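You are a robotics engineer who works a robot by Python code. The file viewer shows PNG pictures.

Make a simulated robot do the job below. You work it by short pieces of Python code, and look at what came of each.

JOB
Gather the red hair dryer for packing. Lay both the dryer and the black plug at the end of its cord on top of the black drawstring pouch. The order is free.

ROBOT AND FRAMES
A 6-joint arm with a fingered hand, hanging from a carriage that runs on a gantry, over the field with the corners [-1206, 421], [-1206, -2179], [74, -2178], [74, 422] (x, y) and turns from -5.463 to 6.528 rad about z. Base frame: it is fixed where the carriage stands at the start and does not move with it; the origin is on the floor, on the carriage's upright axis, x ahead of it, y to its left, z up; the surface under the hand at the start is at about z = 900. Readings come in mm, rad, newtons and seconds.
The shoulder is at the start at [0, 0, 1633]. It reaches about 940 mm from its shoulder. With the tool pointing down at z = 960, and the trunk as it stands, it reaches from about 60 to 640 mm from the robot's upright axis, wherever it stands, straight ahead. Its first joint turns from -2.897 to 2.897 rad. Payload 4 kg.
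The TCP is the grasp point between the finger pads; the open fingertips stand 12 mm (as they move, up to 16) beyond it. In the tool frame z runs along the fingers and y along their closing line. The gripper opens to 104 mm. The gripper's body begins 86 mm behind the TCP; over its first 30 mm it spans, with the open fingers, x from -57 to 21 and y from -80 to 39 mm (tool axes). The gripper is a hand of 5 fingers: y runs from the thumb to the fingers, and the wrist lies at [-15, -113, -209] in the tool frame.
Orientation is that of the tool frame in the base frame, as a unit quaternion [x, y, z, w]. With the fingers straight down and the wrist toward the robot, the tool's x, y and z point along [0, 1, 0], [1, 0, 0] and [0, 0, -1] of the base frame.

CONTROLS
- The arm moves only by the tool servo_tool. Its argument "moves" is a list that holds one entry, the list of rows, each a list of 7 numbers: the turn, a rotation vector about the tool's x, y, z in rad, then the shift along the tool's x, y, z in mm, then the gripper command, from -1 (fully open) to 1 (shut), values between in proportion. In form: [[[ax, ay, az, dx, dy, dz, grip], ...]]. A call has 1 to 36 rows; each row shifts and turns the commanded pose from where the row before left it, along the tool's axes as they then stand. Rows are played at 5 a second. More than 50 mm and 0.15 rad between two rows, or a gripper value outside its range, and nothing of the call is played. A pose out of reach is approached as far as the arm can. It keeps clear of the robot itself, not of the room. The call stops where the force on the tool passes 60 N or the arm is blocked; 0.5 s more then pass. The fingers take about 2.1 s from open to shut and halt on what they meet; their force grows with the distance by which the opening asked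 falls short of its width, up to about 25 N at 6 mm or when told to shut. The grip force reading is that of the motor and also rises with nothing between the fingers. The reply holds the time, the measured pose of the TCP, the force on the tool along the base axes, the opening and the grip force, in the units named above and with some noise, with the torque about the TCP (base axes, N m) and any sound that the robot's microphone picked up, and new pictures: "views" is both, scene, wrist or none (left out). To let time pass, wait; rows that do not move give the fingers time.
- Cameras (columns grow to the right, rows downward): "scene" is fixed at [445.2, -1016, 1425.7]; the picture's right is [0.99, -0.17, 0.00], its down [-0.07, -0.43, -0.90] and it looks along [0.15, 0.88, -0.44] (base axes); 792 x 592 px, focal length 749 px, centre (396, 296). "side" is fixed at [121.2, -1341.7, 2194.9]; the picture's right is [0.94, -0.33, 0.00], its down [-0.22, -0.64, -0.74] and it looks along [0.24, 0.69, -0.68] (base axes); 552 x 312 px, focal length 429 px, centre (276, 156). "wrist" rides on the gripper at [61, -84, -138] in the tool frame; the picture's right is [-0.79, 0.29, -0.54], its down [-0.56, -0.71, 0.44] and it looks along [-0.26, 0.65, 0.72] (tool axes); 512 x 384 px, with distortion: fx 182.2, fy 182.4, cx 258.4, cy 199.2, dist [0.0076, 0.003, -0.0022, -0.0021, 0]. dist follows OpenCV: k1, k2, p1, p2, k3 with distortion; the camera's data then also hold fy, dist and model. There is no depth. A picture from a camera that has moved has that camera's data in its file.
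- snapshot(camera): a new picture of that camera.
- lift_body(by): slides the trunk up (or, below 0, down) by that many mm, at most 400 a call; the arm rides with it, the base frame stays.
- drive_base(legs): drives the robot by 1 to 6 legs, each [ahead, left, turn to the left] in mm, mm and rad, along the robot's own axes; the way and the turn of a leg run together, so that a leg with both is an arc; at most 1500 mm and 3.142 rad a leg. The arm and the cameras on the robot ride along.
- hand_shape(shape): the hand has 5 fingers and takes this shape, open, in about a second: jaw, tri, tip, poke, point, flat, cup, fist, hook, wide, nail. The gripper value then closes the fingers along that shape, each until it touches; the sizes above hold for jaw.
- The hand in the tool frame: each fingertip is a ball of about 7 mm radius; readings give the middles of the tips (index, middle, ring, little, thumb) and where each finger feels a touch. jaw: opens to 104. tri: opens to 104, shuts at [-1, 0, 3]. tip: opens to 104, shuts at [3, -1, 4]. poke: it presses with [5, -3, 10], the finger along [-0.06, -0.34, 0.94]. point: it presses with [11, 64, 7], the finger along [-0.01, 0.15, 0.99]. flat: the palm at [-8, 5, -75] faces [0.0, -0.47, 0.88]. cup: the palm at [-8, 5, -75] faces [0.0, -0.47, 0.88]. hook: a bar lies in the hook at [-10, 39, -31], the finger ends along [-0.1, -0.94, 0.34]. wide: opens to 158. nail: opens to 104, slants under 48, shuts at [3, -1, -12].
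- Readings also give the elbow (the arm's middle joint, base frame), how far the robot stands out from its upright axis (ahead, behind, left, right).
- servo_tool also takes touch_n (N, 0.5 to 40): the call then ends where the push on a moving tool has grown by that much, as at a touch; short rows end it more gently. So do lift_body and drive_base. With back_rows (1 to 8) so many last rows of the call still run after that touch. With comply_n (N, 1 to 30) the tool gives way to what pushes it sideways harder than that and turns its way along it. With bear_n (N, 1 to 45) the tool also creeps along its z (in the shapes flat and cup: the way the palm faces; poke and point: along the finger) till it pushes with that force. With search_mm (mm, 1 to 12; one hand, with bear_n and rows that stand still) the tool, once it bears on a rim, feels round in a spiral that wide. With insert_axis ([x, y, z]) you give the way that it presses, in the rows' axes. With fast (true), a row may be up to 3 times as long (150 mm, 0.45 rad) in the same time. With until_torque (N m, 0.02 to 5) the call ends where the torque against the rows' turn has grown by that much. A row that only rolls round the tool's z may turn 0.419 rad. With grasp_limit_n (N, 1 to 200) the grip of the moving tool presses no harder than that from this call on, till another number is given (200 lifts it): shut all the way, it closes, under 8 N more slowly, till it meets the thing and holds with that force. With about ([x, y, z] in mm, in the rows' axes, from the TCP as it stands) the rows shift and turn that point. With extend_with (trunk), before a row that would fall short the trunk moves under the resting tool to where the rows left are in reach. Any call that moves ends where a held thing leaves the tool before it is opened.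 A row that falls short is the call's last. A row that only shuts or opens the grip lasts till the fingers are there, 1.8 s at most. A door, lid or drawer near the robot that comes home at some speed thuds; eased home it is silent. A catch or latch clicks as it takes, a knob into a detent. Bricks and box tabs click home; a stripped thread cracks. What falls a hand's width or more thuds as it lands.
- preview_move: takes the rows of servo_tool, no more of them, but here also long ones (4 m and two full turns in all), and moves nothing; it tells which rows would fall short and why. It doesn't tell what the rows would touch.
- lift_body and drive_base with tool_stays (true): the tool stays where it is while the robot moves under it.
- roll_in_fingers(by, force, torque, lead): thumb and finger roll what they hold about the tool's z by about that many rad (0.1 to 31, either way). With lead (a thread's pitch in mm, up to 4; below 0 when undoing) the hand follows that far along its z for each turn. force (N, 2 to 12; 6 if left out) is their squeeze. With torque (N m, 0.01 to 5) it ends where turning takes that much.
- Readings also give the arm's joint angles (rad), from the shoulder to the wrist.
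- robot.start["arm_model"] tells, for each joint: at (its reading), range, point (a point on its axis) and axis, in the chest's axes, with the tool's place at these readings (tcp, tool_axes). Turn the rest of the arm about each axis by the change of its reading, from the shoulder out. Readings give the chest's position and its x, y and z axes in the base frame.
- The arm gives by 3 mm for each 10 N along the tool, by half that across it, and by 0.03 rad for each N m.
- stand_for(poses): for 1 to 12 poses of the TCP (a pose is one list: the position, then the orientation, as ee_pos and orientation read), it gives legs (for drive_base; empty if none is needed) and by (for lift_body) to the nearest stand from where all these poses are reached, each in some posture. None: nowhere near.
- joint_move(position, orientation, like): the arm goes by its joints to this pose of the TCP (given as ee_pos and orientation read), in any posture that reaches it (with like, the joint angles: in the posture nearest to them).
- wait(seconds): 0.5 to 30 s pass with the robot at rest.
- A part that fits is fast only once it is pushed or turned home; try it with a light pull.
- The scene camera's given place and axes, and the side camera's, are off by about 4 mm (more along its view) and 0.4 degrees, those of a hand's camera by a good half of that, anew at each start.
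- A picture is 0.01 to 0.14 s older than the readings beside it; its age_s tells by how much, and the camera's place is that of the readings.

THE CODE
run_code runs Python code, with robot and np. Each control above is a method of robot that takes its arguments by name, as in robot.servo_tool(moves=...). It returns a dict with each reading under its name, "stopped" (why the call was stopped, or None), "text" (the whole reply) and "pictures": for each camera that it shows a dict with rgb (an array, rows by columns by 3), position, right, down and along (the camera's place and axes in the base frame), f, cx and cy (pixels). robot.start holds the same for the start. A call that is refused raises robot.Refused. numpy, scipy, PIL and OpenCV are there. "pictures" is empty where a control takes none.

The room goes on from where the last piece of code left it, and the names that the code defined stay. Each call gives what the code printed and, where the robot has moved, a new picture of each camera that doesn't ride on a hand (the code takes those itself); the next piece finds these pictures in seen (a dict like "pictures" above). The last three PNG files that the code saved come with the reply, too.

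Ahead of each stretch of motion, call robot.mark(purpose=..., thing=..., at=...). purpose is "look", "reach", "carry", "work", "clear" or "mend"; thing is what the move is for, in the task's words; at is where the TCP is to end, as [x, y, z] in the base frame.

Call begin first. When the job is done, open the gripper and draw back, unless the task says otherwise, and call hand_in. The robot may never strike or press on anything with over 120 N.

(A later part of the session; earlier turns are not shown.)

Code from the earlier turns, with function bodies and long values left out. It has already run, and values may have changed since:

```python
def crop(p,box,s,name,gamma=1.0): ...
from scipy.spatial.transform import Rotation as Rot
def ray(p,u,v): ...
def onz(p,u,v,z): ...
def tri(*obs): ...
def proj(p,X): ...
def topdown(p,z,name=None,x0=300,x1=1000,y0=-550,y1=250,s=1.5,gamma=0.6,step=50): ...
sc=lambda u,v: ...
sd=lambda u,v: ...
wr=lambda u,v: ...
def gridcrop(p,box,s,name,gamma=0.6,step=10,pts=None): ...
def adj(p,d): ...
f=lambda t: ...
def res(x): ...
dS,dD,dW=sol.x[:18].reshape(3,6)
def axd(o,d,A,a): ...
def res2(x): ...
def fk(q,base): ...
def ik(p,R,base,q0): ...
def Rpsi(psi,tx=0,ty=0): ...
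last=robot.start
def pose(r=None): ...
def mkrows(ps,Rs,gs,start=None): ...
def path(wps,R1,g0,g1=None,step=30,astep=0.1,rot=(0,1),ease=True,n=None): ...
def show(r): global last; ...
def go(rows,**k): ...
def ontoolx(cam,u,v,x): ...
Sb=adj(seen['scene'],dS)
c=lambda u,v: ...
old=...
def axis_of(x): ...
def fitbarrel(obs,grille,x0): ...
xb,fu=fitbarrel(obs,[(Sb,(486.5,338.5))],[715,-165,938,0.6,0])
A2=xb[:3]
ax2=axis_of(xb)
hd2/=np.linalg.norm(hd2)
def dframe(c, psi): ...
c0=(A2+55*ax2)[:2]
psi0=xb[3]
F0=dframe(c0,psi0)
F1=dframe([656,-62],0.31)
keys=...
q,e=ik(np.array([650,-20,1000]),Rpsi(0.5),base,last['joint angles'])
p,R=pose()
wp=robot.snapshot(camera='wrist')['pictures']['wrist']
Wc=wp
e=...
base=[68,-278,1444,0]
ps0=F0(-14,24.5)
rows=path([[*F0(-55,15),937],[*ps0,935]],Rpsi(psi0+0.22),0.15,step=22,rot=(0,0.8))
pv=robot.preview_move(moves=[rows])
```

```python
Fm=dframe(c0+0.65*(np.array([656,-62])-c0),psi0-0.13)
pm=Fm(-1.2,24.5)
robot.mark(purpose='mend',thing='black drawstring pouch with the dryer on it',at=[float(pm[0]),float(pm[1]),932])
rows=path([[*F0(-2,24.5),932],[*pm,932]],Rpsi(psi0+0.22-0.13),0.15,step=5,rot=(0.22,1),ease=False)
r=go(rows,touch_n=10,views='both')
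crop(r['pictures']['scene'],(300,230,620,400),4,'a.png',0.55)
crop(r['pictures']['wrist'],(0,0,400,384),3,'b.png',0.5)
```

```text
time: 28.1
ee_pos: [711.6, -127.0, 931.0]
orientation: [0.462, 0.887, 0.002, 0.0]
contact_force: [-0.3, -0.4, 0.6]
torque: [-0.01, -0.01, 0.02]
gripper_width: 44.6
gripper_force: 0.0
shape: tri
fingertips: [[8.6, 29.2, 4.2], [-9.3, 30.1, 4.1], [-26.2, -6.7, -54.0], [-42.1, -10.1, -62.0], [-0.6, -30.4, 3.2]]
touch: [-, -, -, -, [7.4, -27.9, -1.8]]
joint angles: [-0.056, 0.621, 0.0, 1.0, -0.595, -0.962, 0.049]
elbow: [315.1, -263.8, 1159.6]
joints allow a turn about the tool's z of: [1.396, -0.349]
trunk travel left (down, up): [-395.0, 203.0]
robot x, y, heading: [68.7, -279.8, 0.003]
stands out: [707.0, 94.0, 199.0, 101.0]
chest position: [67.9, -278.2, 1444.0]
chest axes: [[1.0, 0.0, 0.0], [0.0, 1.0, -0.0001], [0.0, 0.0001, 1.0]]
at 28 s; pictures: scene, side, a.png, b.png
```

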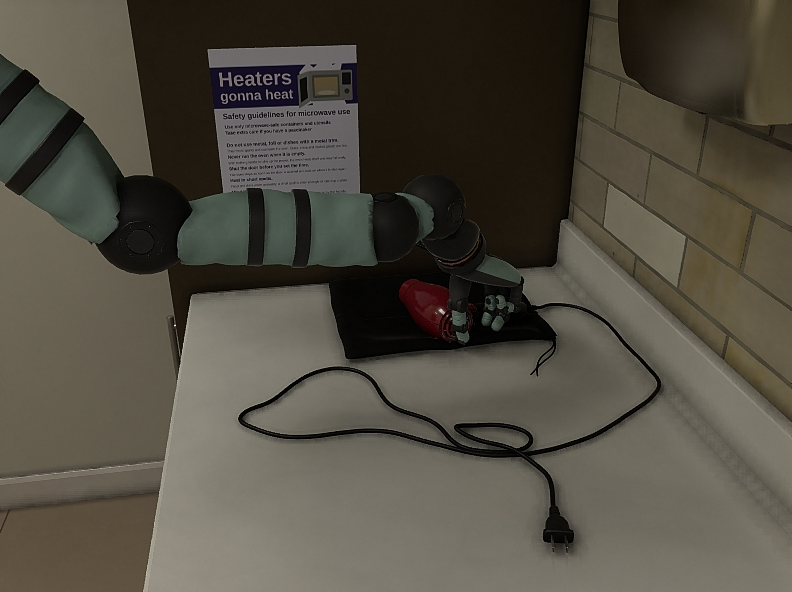

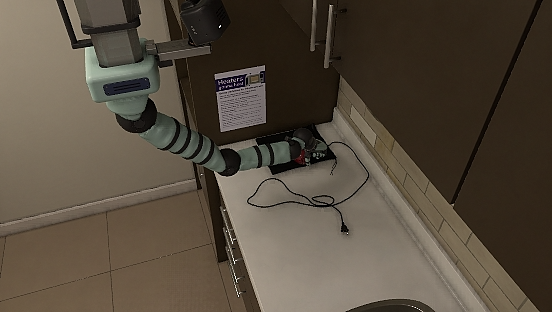

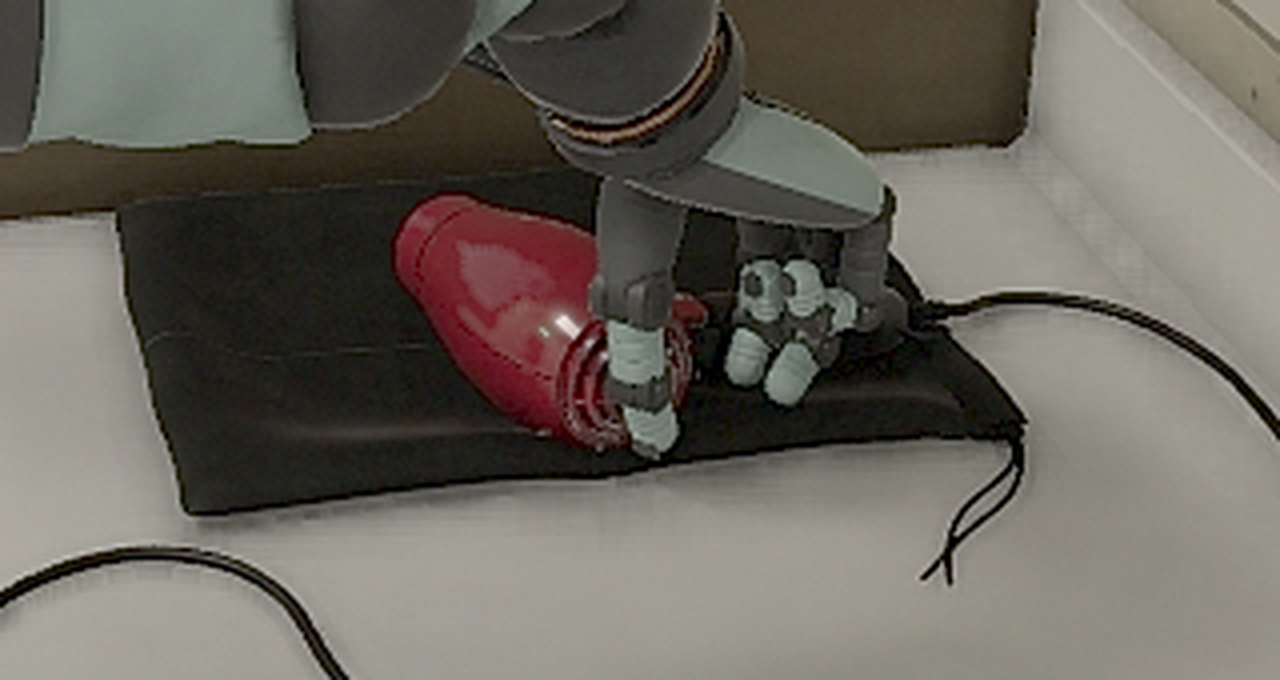

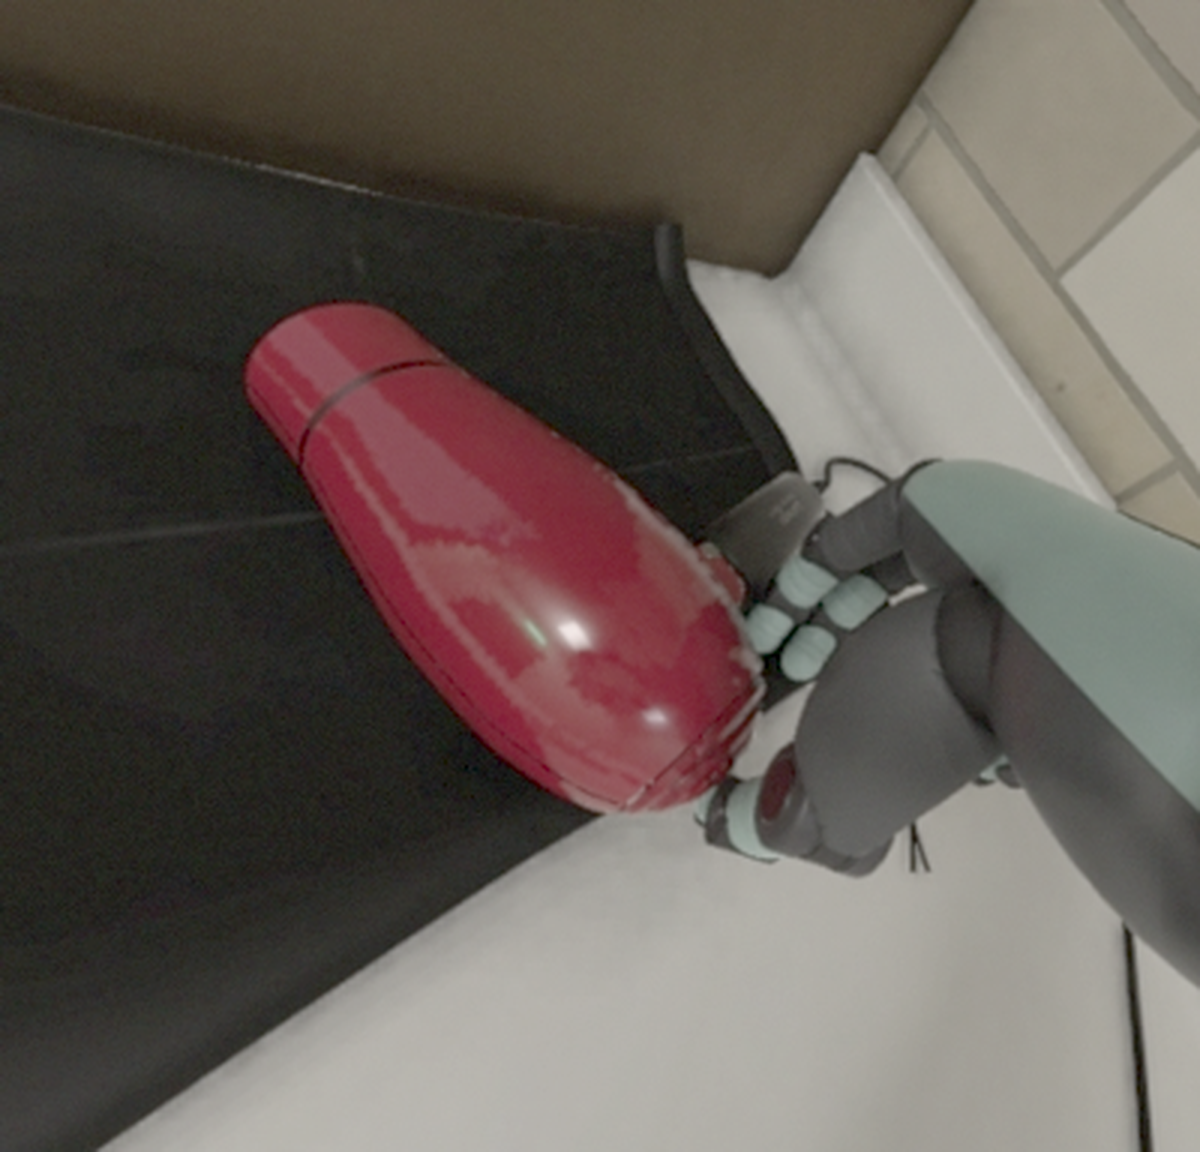

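```python
Sc=adj(r['pictures']['scene'],dS)
NL=onz(Sc,300+188/4,230+513/4,906);NR=onz(Sc,300+1026/4,230+424/4,909)
print(NL-old['NL'],NR-old['NR'])
d=-((NL-old['NL'])+(NR-old['NR']))[:2]/2;print(d)
p,R=pose()
tgt=p+[d[0],d[1]+2,0]
robot.mark(purpose='mend',thing='black drawstring pouch with the dryer on it',at=[float(v) for v in tgt])
rows=path([tgt],R@Rot.from_rotvec([0,0,0.03]).as_matrix(),0.15,step=5,ease=False)
r=go(rows,touch_n=6,views='both')
crop(r['pictures']['scene'],(300,230,620,400),4,'a.png',0.55)
crop(r['pictures']['wrist'],(0,0,400,384),3,'b.png',0.5)
```

```text
[ 14.12 -26.95   0.  ] [ 11.56 -22.12   0.  ]
[-12.84  24.54]
time: 30.5
ee_pos: [697.2, -98.8, 932.0]
orientation: [0.477, 0.879, 0.003, 0.0]
contact_force: [0.4, -1.8, -0.1]
torque: [0.02, -0.02, -0.03]
gripper_width: 44.4
gripper_force: 0.1
shape: tri
fingertips: [[8.6, 29.2, 4.2], [-9.3, 30.1, 4.1], [-26.2, -6.7, -54.0], [-42.1, -10.1, -62.0], [-0.6, -30.4, 3.2]]
touch: [[15.3, 34.6, -2.3], -, -, -, -]
joint angles: [-0.12, 0.574, 0.0, 1.087, -0.518, -1.0, 0.077]
elbow: [300.3, -249.6, 1147.0]
joints allow a turn about the tool's z of: [1.396, -0.524]
trunk travel left (down, up): [-395.0, 203.0]
robot x, y, heading: [68.7, -279.8, 0.003]
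stands out: [694.0, 94.0, 224.0, 101.0]
chest position: [67.9, -278.3, 1444.0]
chest axes: [[1.0, -0.0001, 0.0], [0.0001, 1.0, -0.0002], [0.0, 0.0002, 1.0]]
at 31 s; pictures: scene, side, a.png, b.png
```

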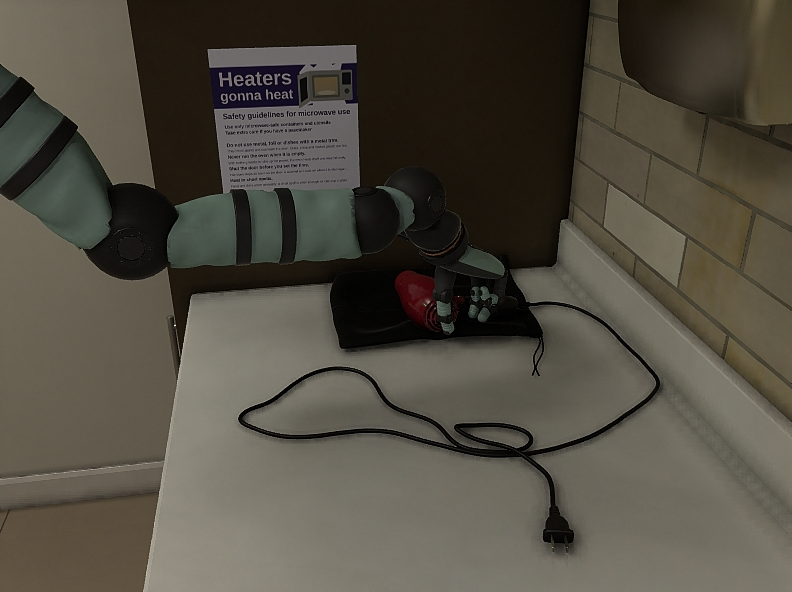

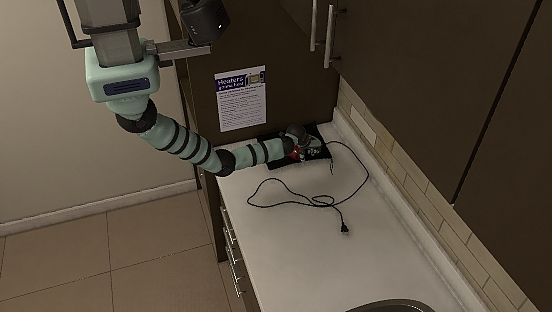

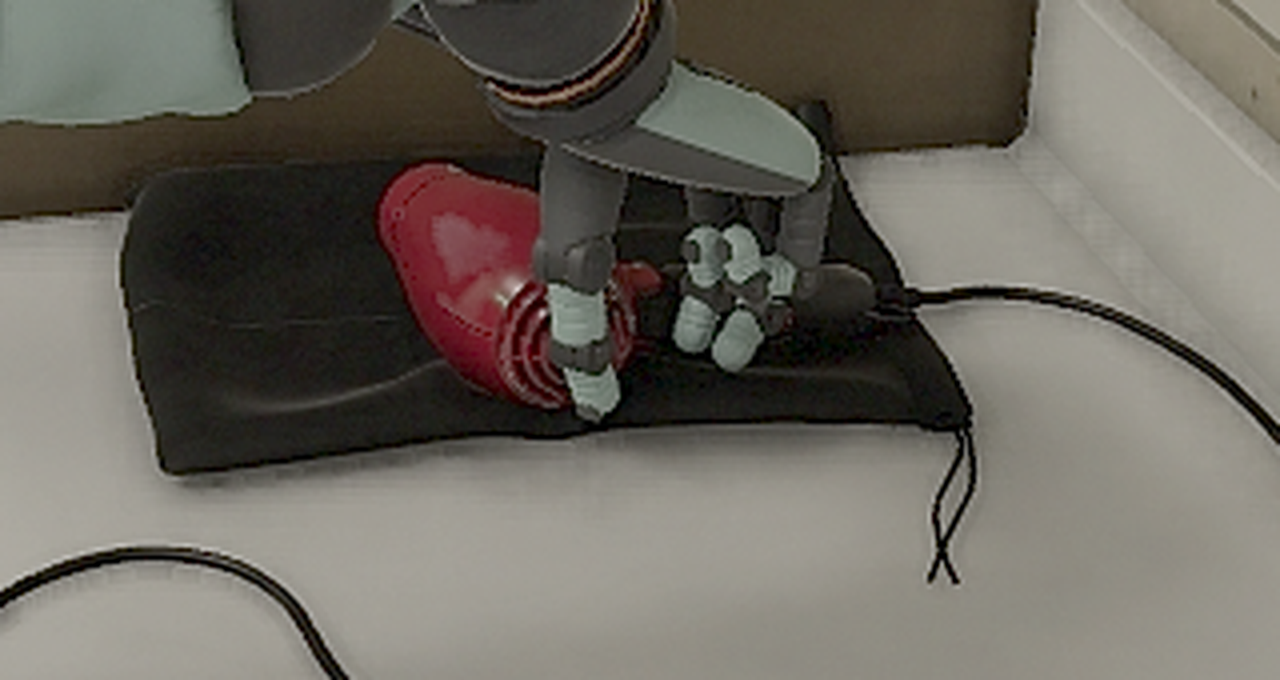

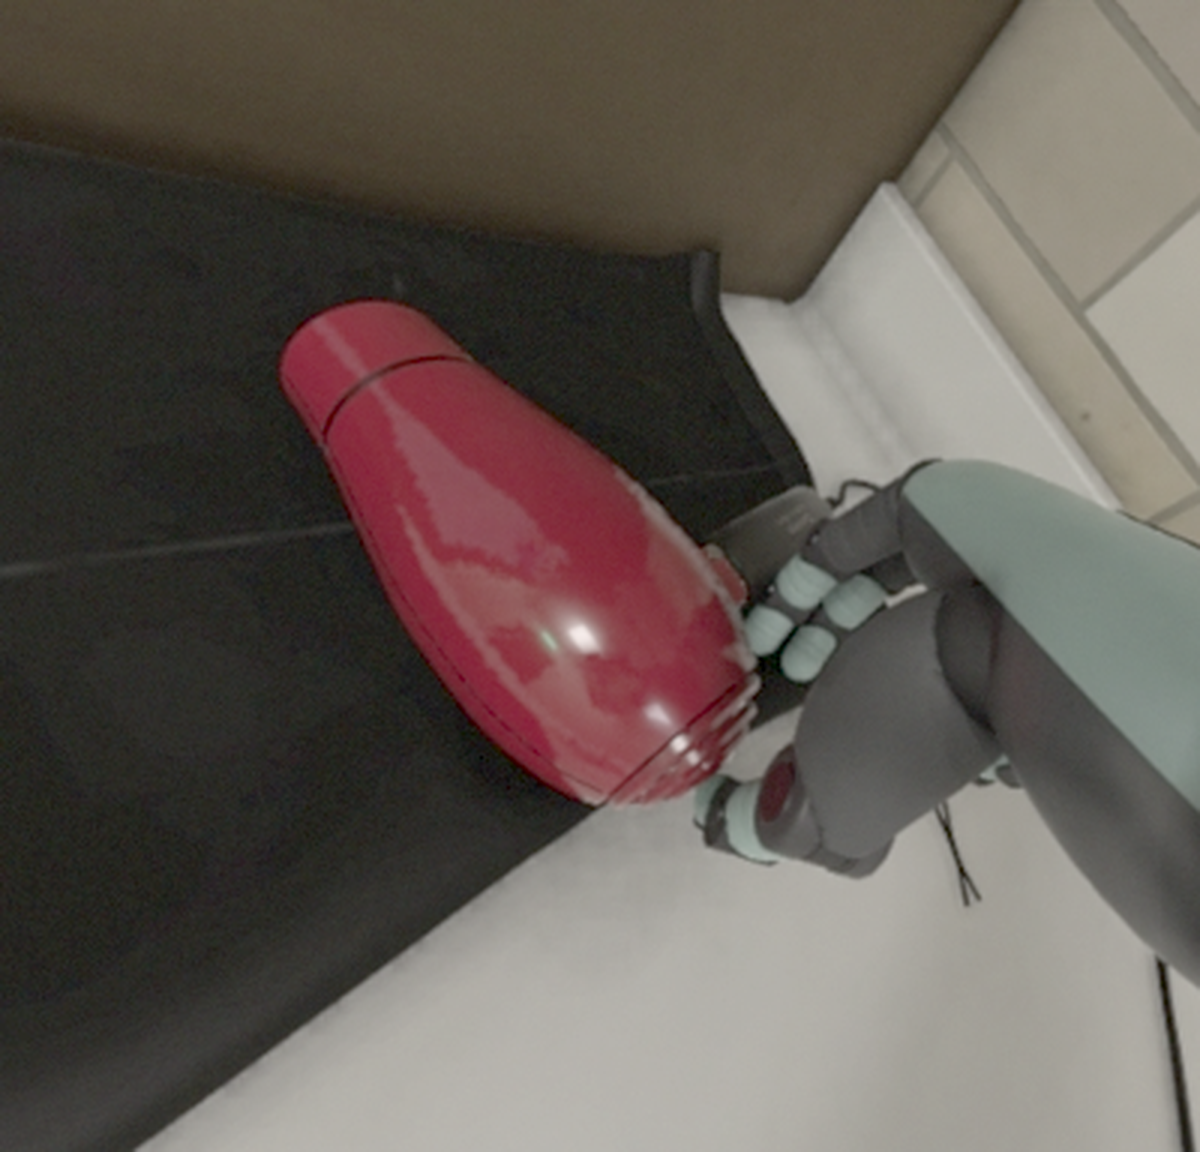

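```python
Sc=adj(seen['scene'],dS);Dc=adj(seen['side'],dD)
NL=onz(Sc,300+165/4,230+472/4,906);NR=onz(Sc,300+970/4,230+418/4,909)
print(NL-old['NL'],NR-old['NR'])
gridcrop(Sc,(525,490,595,565),14,'a.png',gamma=0.5,step=5)
topdown(Sc,908,'b.png',640,750,-550,-420,8,gamma=0.5,step=10)
topdown(Sc,905,'c.png',350,950,-560,140,1.7,gamma=0.5)
```

```text
[9.36 2.03 0.  ] [ -6.43 -14.4    0.  ]
at 31 s; pictures: a.png, b.png, c.png
```

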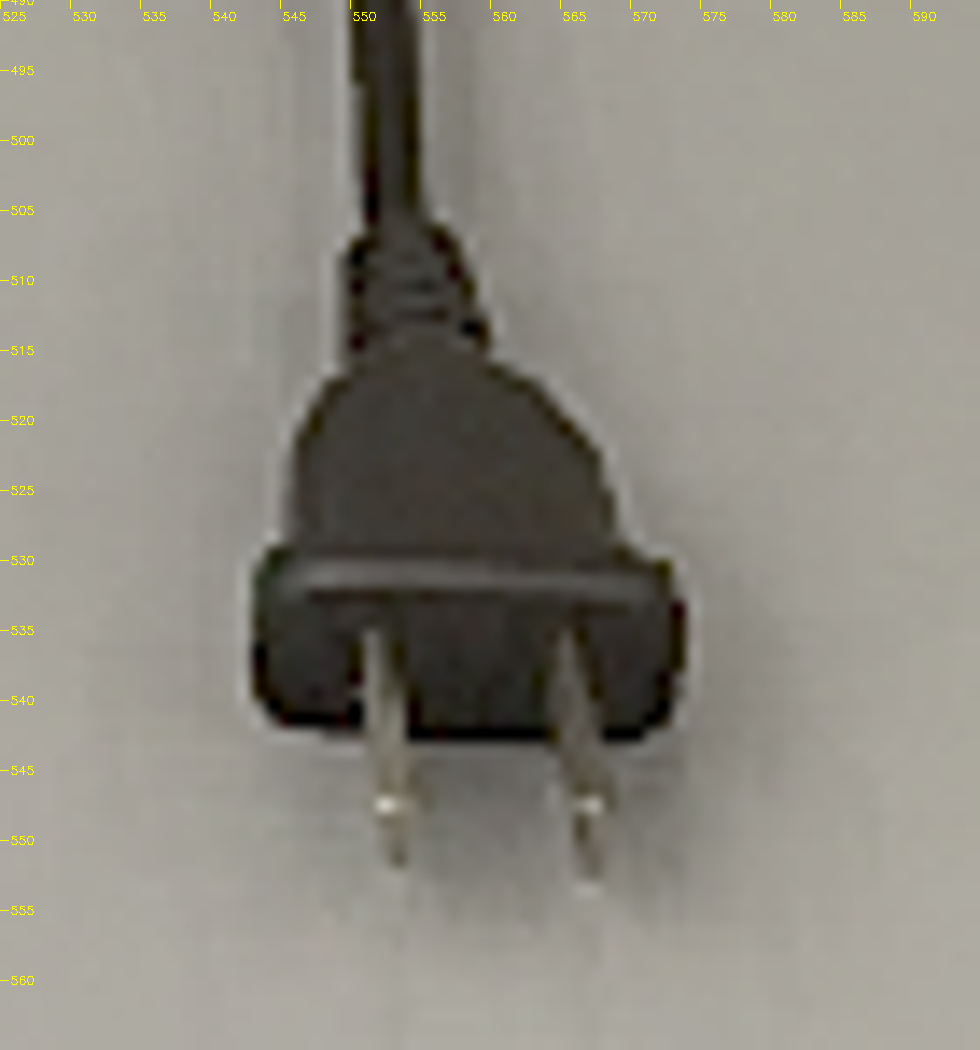

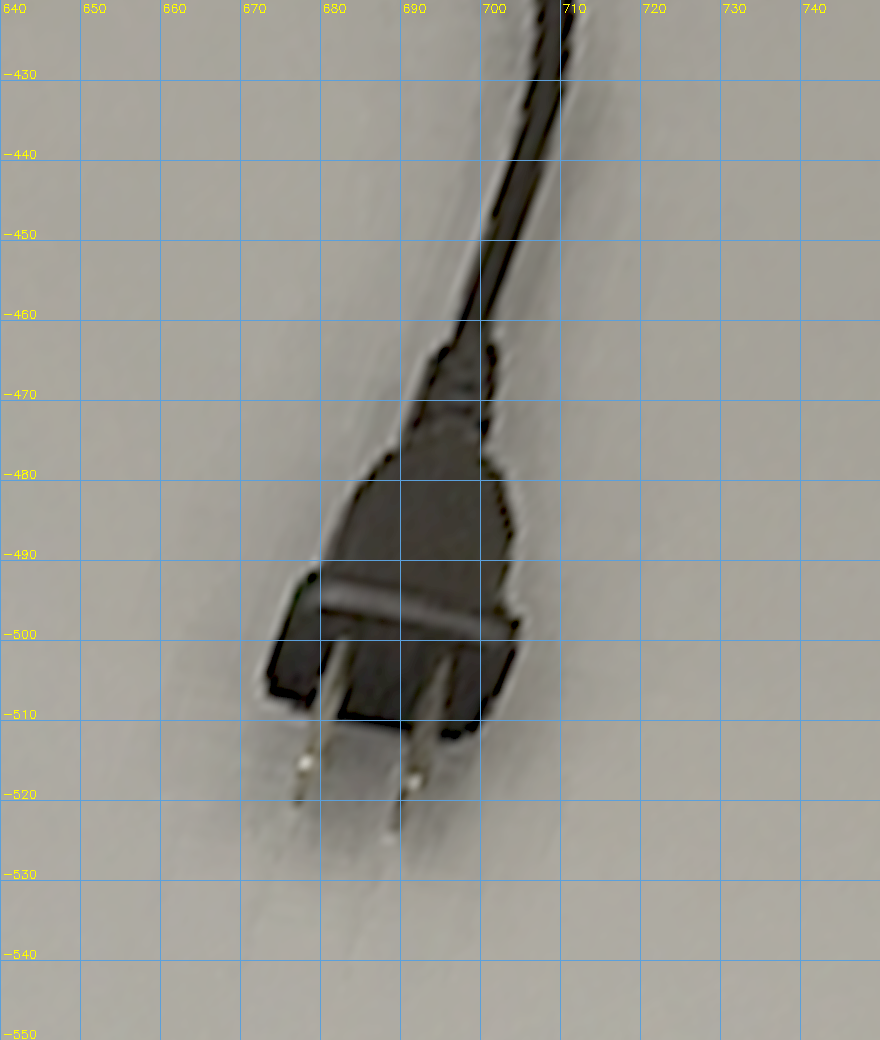

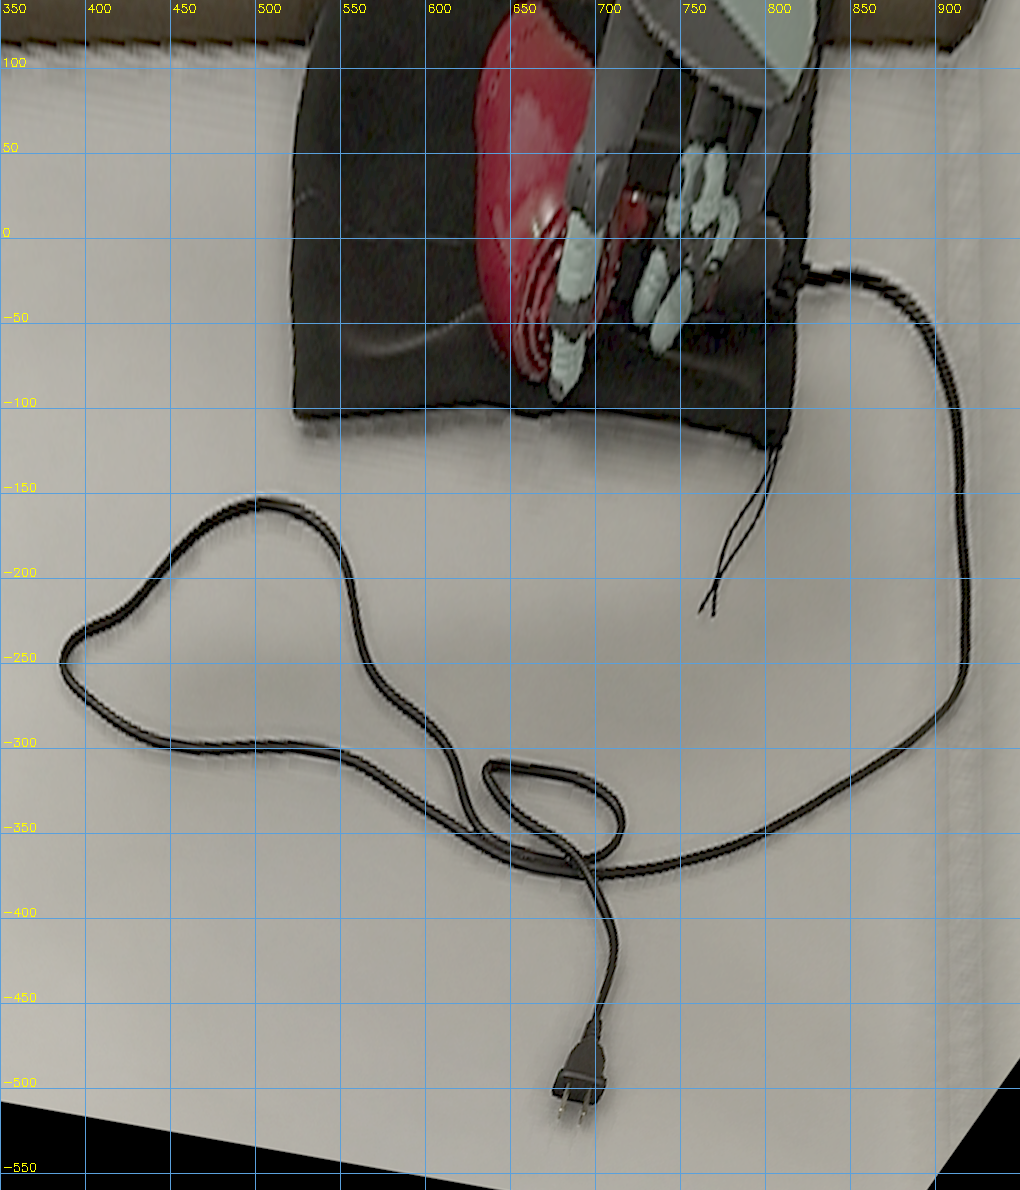

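```python
PG=np.array([691,-492.])
for psi in (1.0,1.3,1.6,1.9,2.1):
    q,e=ik(np.array([580,0,915]),Rpsi(psi),base,last['joint angles']);print(psi,round(e,1),q,fk(q,base)[1][3:].round(0).tolist())
robot.mark(purpose='reach',thing='black plug',at=[691,-492,906])
p,R=pose()
rows=path([p+[8,-40,6],[700,-290,975],[PG[0],PG[1],950]],Rpsi(-0.23),0.15,step=38,rot=(0.12,0.95))
pv=robot.preview_move(moves=[rows]);print(pv['text'])
if 'every row is in reach' in pv['text']:
    r=go(rows)
    show(robot.hand_shape(shape='nail'))
    Wd=robot.snapshot(camera='wrist')['pictures']['wrist']
    gridcrop(Wd,(150,170,310,330),7,'a.png',gamma=0.6,pts=[[691,-492,907],[688.5,-502.5,907],[698,-462,904]])
    Sd=adj(robot.snapshot(camera='scene')['pictures']['scene'],dS)
    crop(Sd,(300,230,620,400),4,'b.png',0.55)
```

```text
1.0 0.0 [-0.23  0.44  0.    1.27 -0.92 -1.02  0.18] [[258.0, -233.0, 1121.0], [500.0, -175.0, 1118.0], [531.0, -104.0, 1124.0], [554.0, -68.0, 1068.0]]
1.3 0.0 [-0.18  0.59  0.    1.02 -1.16 -0.94  0.05] [[303.0, -234.0, 1152.0], [547.0, -190.0, 1123.0], [564.0, -113.0, 1124.0], [575.0, -73.0, 1068.0]]
1.6 0.0 [-0.17  0.77  0.    0.66 -1.25 -0.89 -0.23] [[352.0, -230.0, 1200.0], [587.0, -190.0, 1128.0], [598.0, -113.0, 1124.0], [597.0, -71.0, 1068.0]]
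1.9 5.1 [-0.19  1.05  0.    0.03 -1.08 -0.84 -0.79] [[407.0, -214.0, 1291.0], [604.0, -177.0, 1144.0], [624.0, -103.0, 1127.0], [611.0, -63.0, 1070.0]]
2.1 19.8 [-0.2   1.06  0.    0.03 -1.11 -0.9  -0.91] [[408.0, -208.0, 1294.0], [606.0, -168.0, 1149.0], [622.0, -93.0, 1133.0], [606.0, -56.0, 1076.0]]
every row is in reach
fingertips at the last pose, as now bent (base frame): [[722.0, -490.0, 945.0], [718.0, -508.0, 946.0], [680.0, -515.0, 1005.0], [674.0, -530.0, 1012.0], [663.0, -485.0, 947.0]]
time: 33.8
ee_pos: [692.7, -491.9, 950.1]
orientation: [0.782, 0.623, 0.001, 0.0]
contact_force: [-0.2, 1.1, 0.7]
torque: [-0.01, -0.02, -0.01]
gripper_width: 45.3
gripper_force: 0.1
shape: tri
fingertips: [[8.6, 29.2, 4.2], [-9.3, 30.1, 4.1], [-26.2, -6.7, -54.0], [-42.1, -10.1, -62.0], [-0.6, -30.4, 3.2]]
joint angles: [0.41, 0.543, 0.0, 1.196, -0.243, -1.089, 0.07]
elbow: [274.5, -371.0, 1141.8]
joints allow a turn about the tool's z of: [1.222, -0.698]
trunk travel left (down, up): [-395.0, 203.0]
robot x, y, heading: [68.7, -279.8, 0.003]
stands out: [688.0, 96.0, 94.0, 279.0]
chest position: [67.9, -278.1, 1443.9]
chest axes: [[1.0, 0.0, 0.0], [0.0, 1.0, 0.0001], [0.0, -0.0001, 1.0]]
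time: 34.7
ee_pos: [692.7, -491.6, 950.2]
orientation: [0.782, 0.623, 0.001, 0.0]
contact_force: [-0.5, 0.5, 0.3]
torque: [0.04, 0.05, 0.03]
gripper_width: 95.8
gripper_force: 0.0
shape: nail
fingertips: [[11.1, 57.6, 3.8], [-10.1, -3.5, -44.4], [-26.2, -6.7, -54.0], [-42.1, -10.1, -62.0], [-0.7, -60.1, 1.5]]
joint angles: [0.41, 0.541, 0.0, 1.197, -0.241, -1.091, 0.068]
elbow: [274.5, -371.0, 1141.8]
trunk travel left (down, up): [-395.0, 203.0]
robot x, y, heading: [68.7, -279.8, 0.003]
stands out: [694.0, 96.0, 94.0, 278.0]
chest position: [67.9, -278.2, 1444.0]
chest axes: [[1.0, -0.0001, 0.0], [0.0001, 1.0, 0.0], [0.0, 0.0, 1.0]]
at 35 s; pictures: scene, side, a.png, b.png
```

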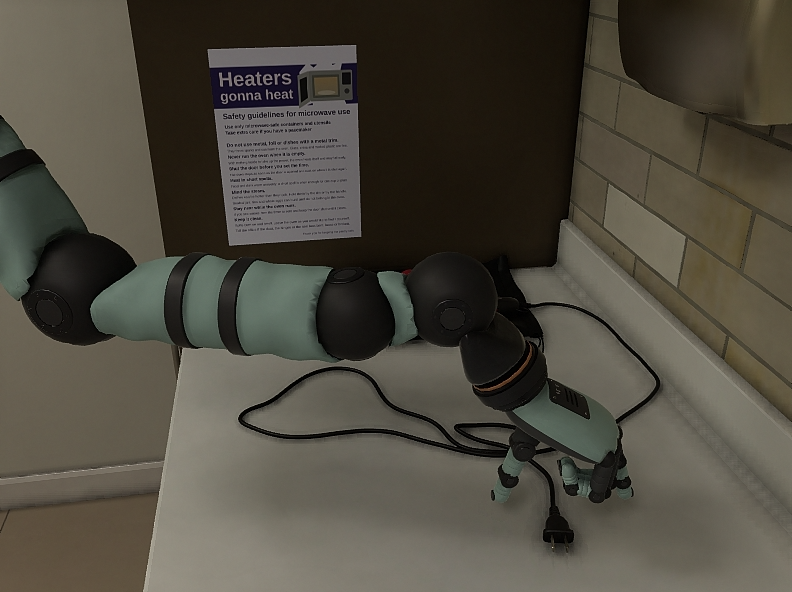

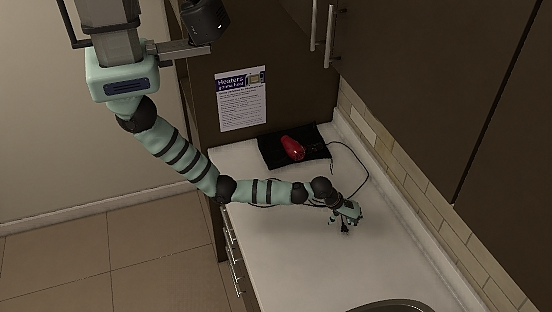

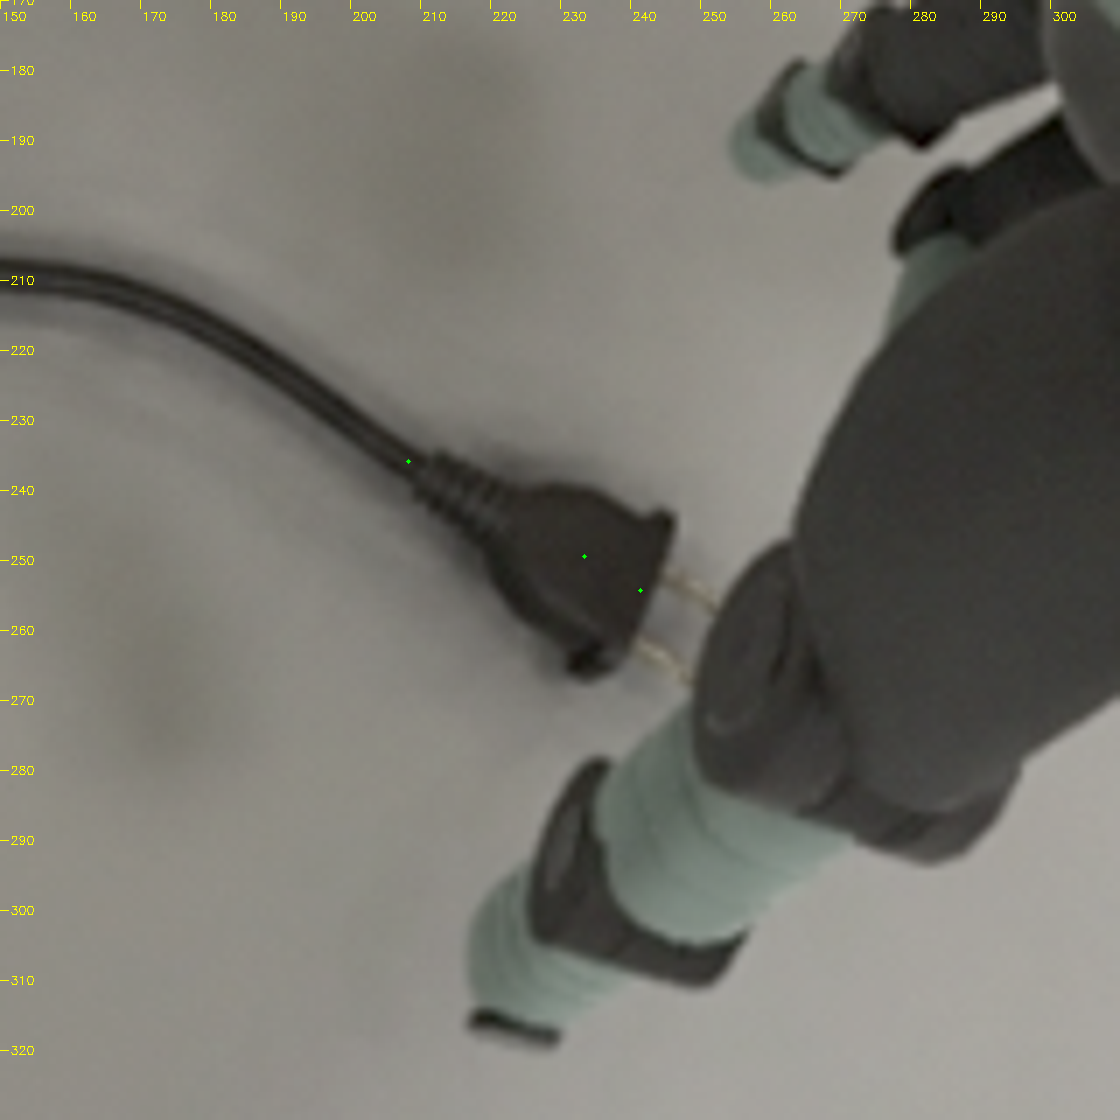

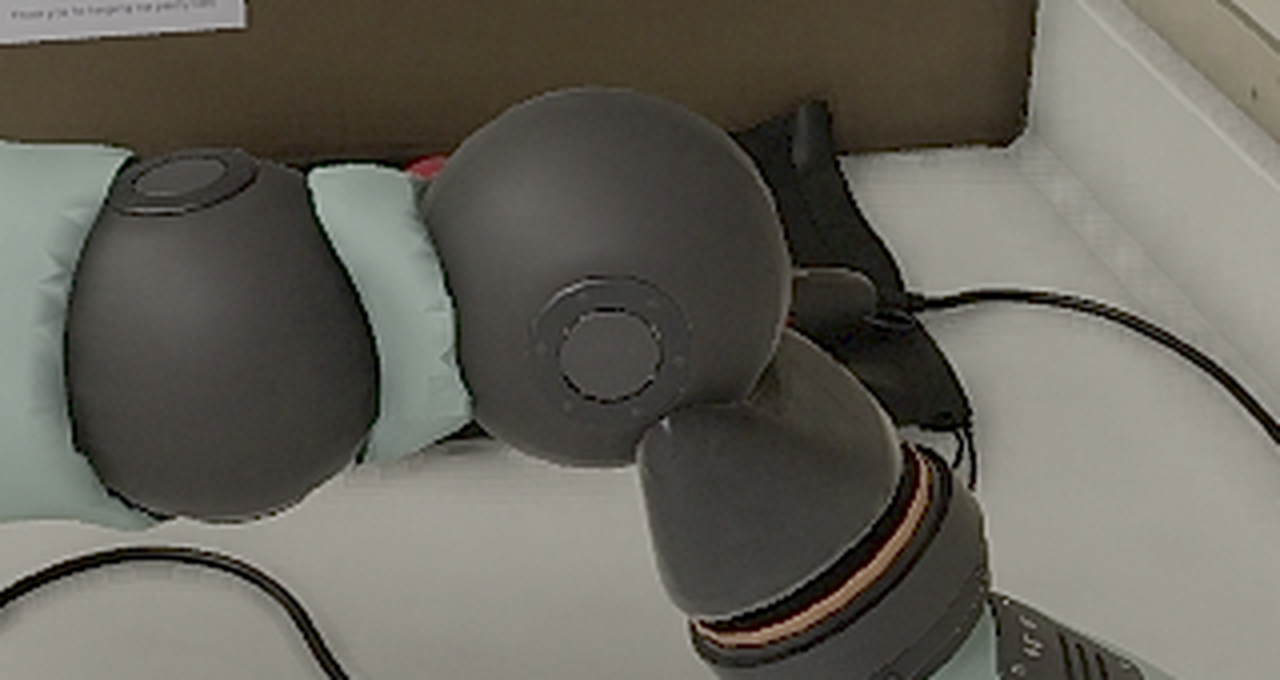

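```python
p,R=pose()
tips=[p+R@np.array(t) for t in last['fingertips']]
print(proj(Wd,np.array(tips)))
print('neck',tri((Sc,554.7,515.5),(Wd,221.5,243.5)),'relief end',tri((Sc,553,507),(Wd,210.5,238)))
print('prong bases',tri((Sc,552,538),(Wd,240,261.5)),tri((Sc,565.5,538.5),(Wd,244,252)))
topdown(Wd,907,'a.png',640,750,-550,-420,8,gamma=0.6,step=10)
gridcrop(Wd,(200,170,310,330),7,'b.png',gamma=0.6,pts=tips)
```

```text
[[260.14 189.74]
 [294.46 230.12]
 [319.05 240.91]
 [343.31 253.15]
 [228.5  307.59]]
neck (array([ 693.7, -476.5,  909.1]), [1.0, 1.0]) relief end (array([ 696.4, -463.9,  908.2]), [1.3, 1.3])
prong bases (array([ 681.6, -502.4,  906.6]), [0.9, 0.9]) (array([ 693.4, -505.6,  906.7]), [1.4, 1.4])
at 35 s; pictures: a.png, b.png
```

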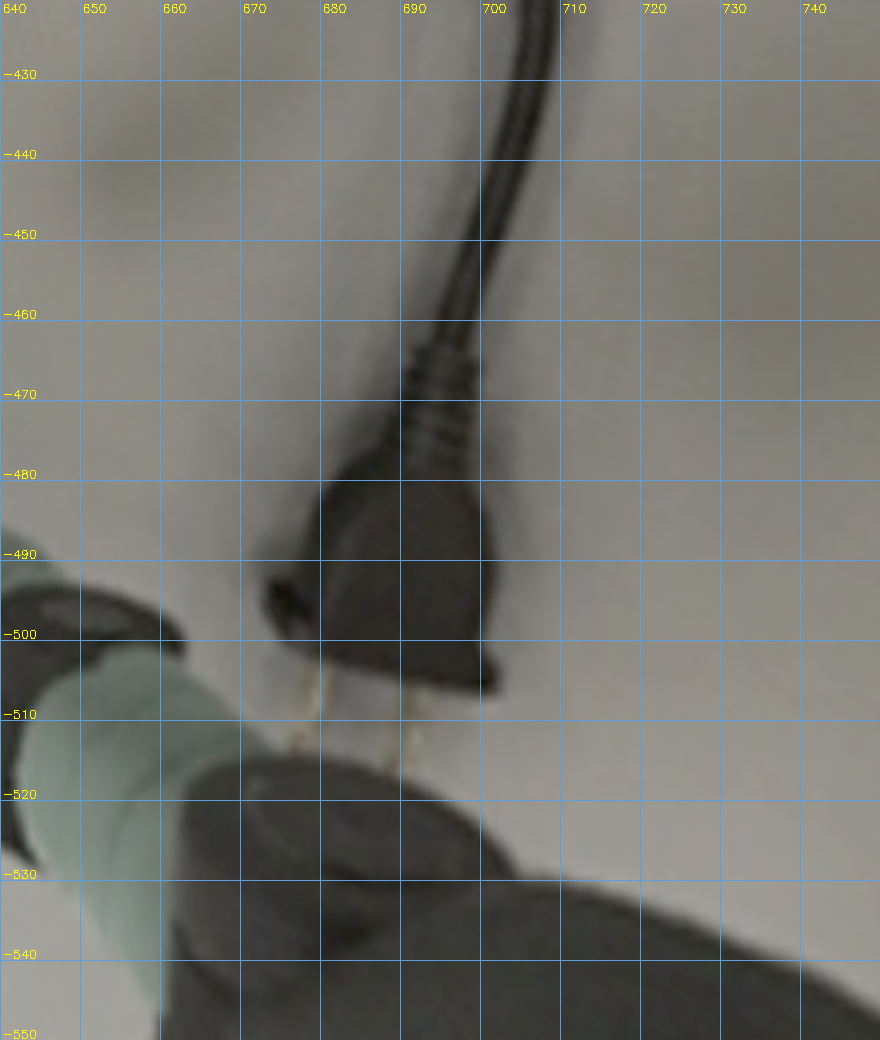

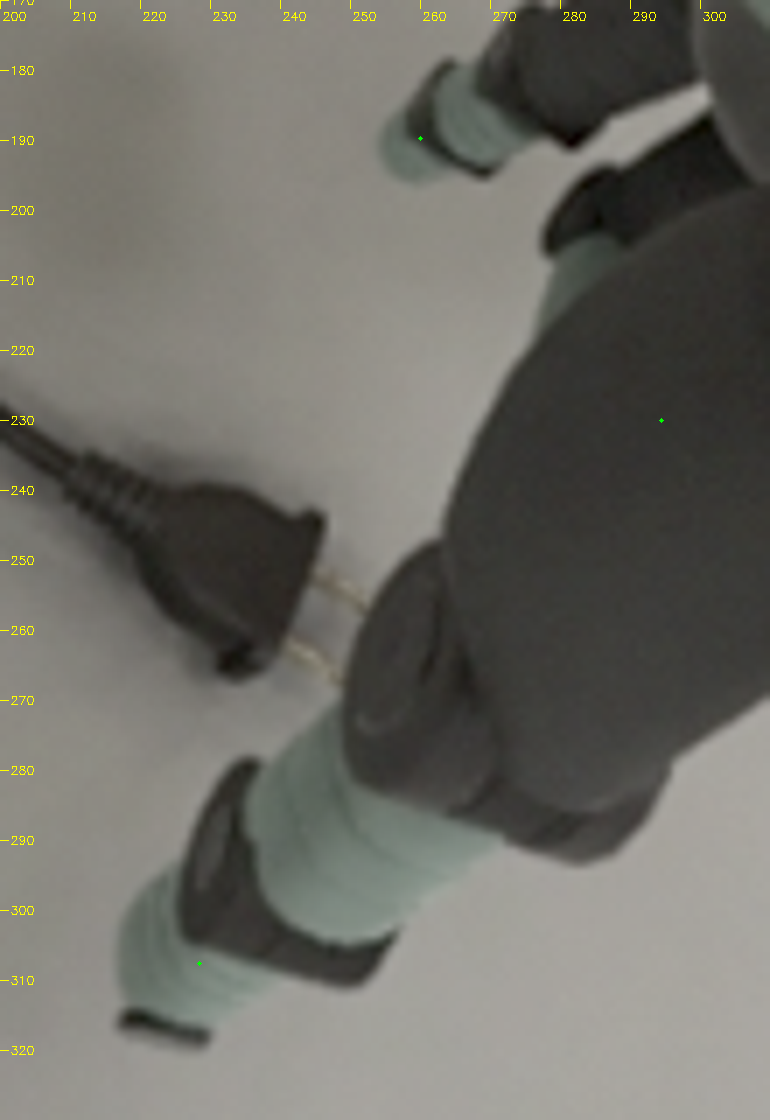

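```python
PG=np.array([689.3,-493.8])
Rq=Rpsi(-0.37)
tg=np.r_[PG,922]-Rq@np.array([3.3,-0.5,0])
rows=path([tg],Rq,-0.6,0.27,n=7)
rows+=[[0,0,0,0,0,0,0.27]]
r=go(rows,views='both')
p,R=pose();tips=[p+R@np.array(t) for t in last['fingertips']];print(np.array(tips)[[0,4]],(tips[0]+tips[4])/2)
gridcrop(r['pictures']['wrist'],(180,170,310,300),8,'a.png',gamma=0.6,pts=[tips[0],tips[4],np.r_[PG,907]])
gridcrop(adj(r['pictures']['scene'],dS),(490,450,630,570),8,'b.png',gamma=0.6,pts=[tips[0],tips[4],np.r_[PG,907]])
```

```text
time: 36.9
ee_pos: [688.6, -497.2, 922.3]
orientation: [0.825, 0.565, -0.003, 0.002]
contact_force: [0.3, -0.5, 0.5]
torque: [0.0, 0.0, 0.0]
gripper_width: 37.4
gripper_force: 0.2
shape: nail
fingertips: [[7.8, 23.7, -12.0], [-10.4, -3.8, -48.5], [-26.1, -7.3, -56.3], [-41.9, -10.2, -62.0], [2.0, -25.2, -13.8]]
joint angles: [0.351, 0.515, 0.0, 1.159, 0.035, -1.028, -0.016]
elbow: [272.0, -354.2, 1137.1]
joints allow a turn about the tool's z of: [0.873, -0.873]
trunk travel left (down, up): [-395.0, 203.0]
robot x, y, heading: [68.7, -279.8, 0.003]
stands out: [686.0, 94.0, 94.0, 284.0]
chest position: [67.9, -278.2, 1444.0]
chest axes: [[1.0, -0.0001, 0.0], [0.0001, 1.0, 0.0], [0.0, 0.0, 1.0]]
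[[ 713.55 -498.41  934.24]
 [ 665.86 -486.13  936.09]] [ 689.71 -492.27  935.16]
at 37 s; pictures: scene, side, a.png, b.png
```

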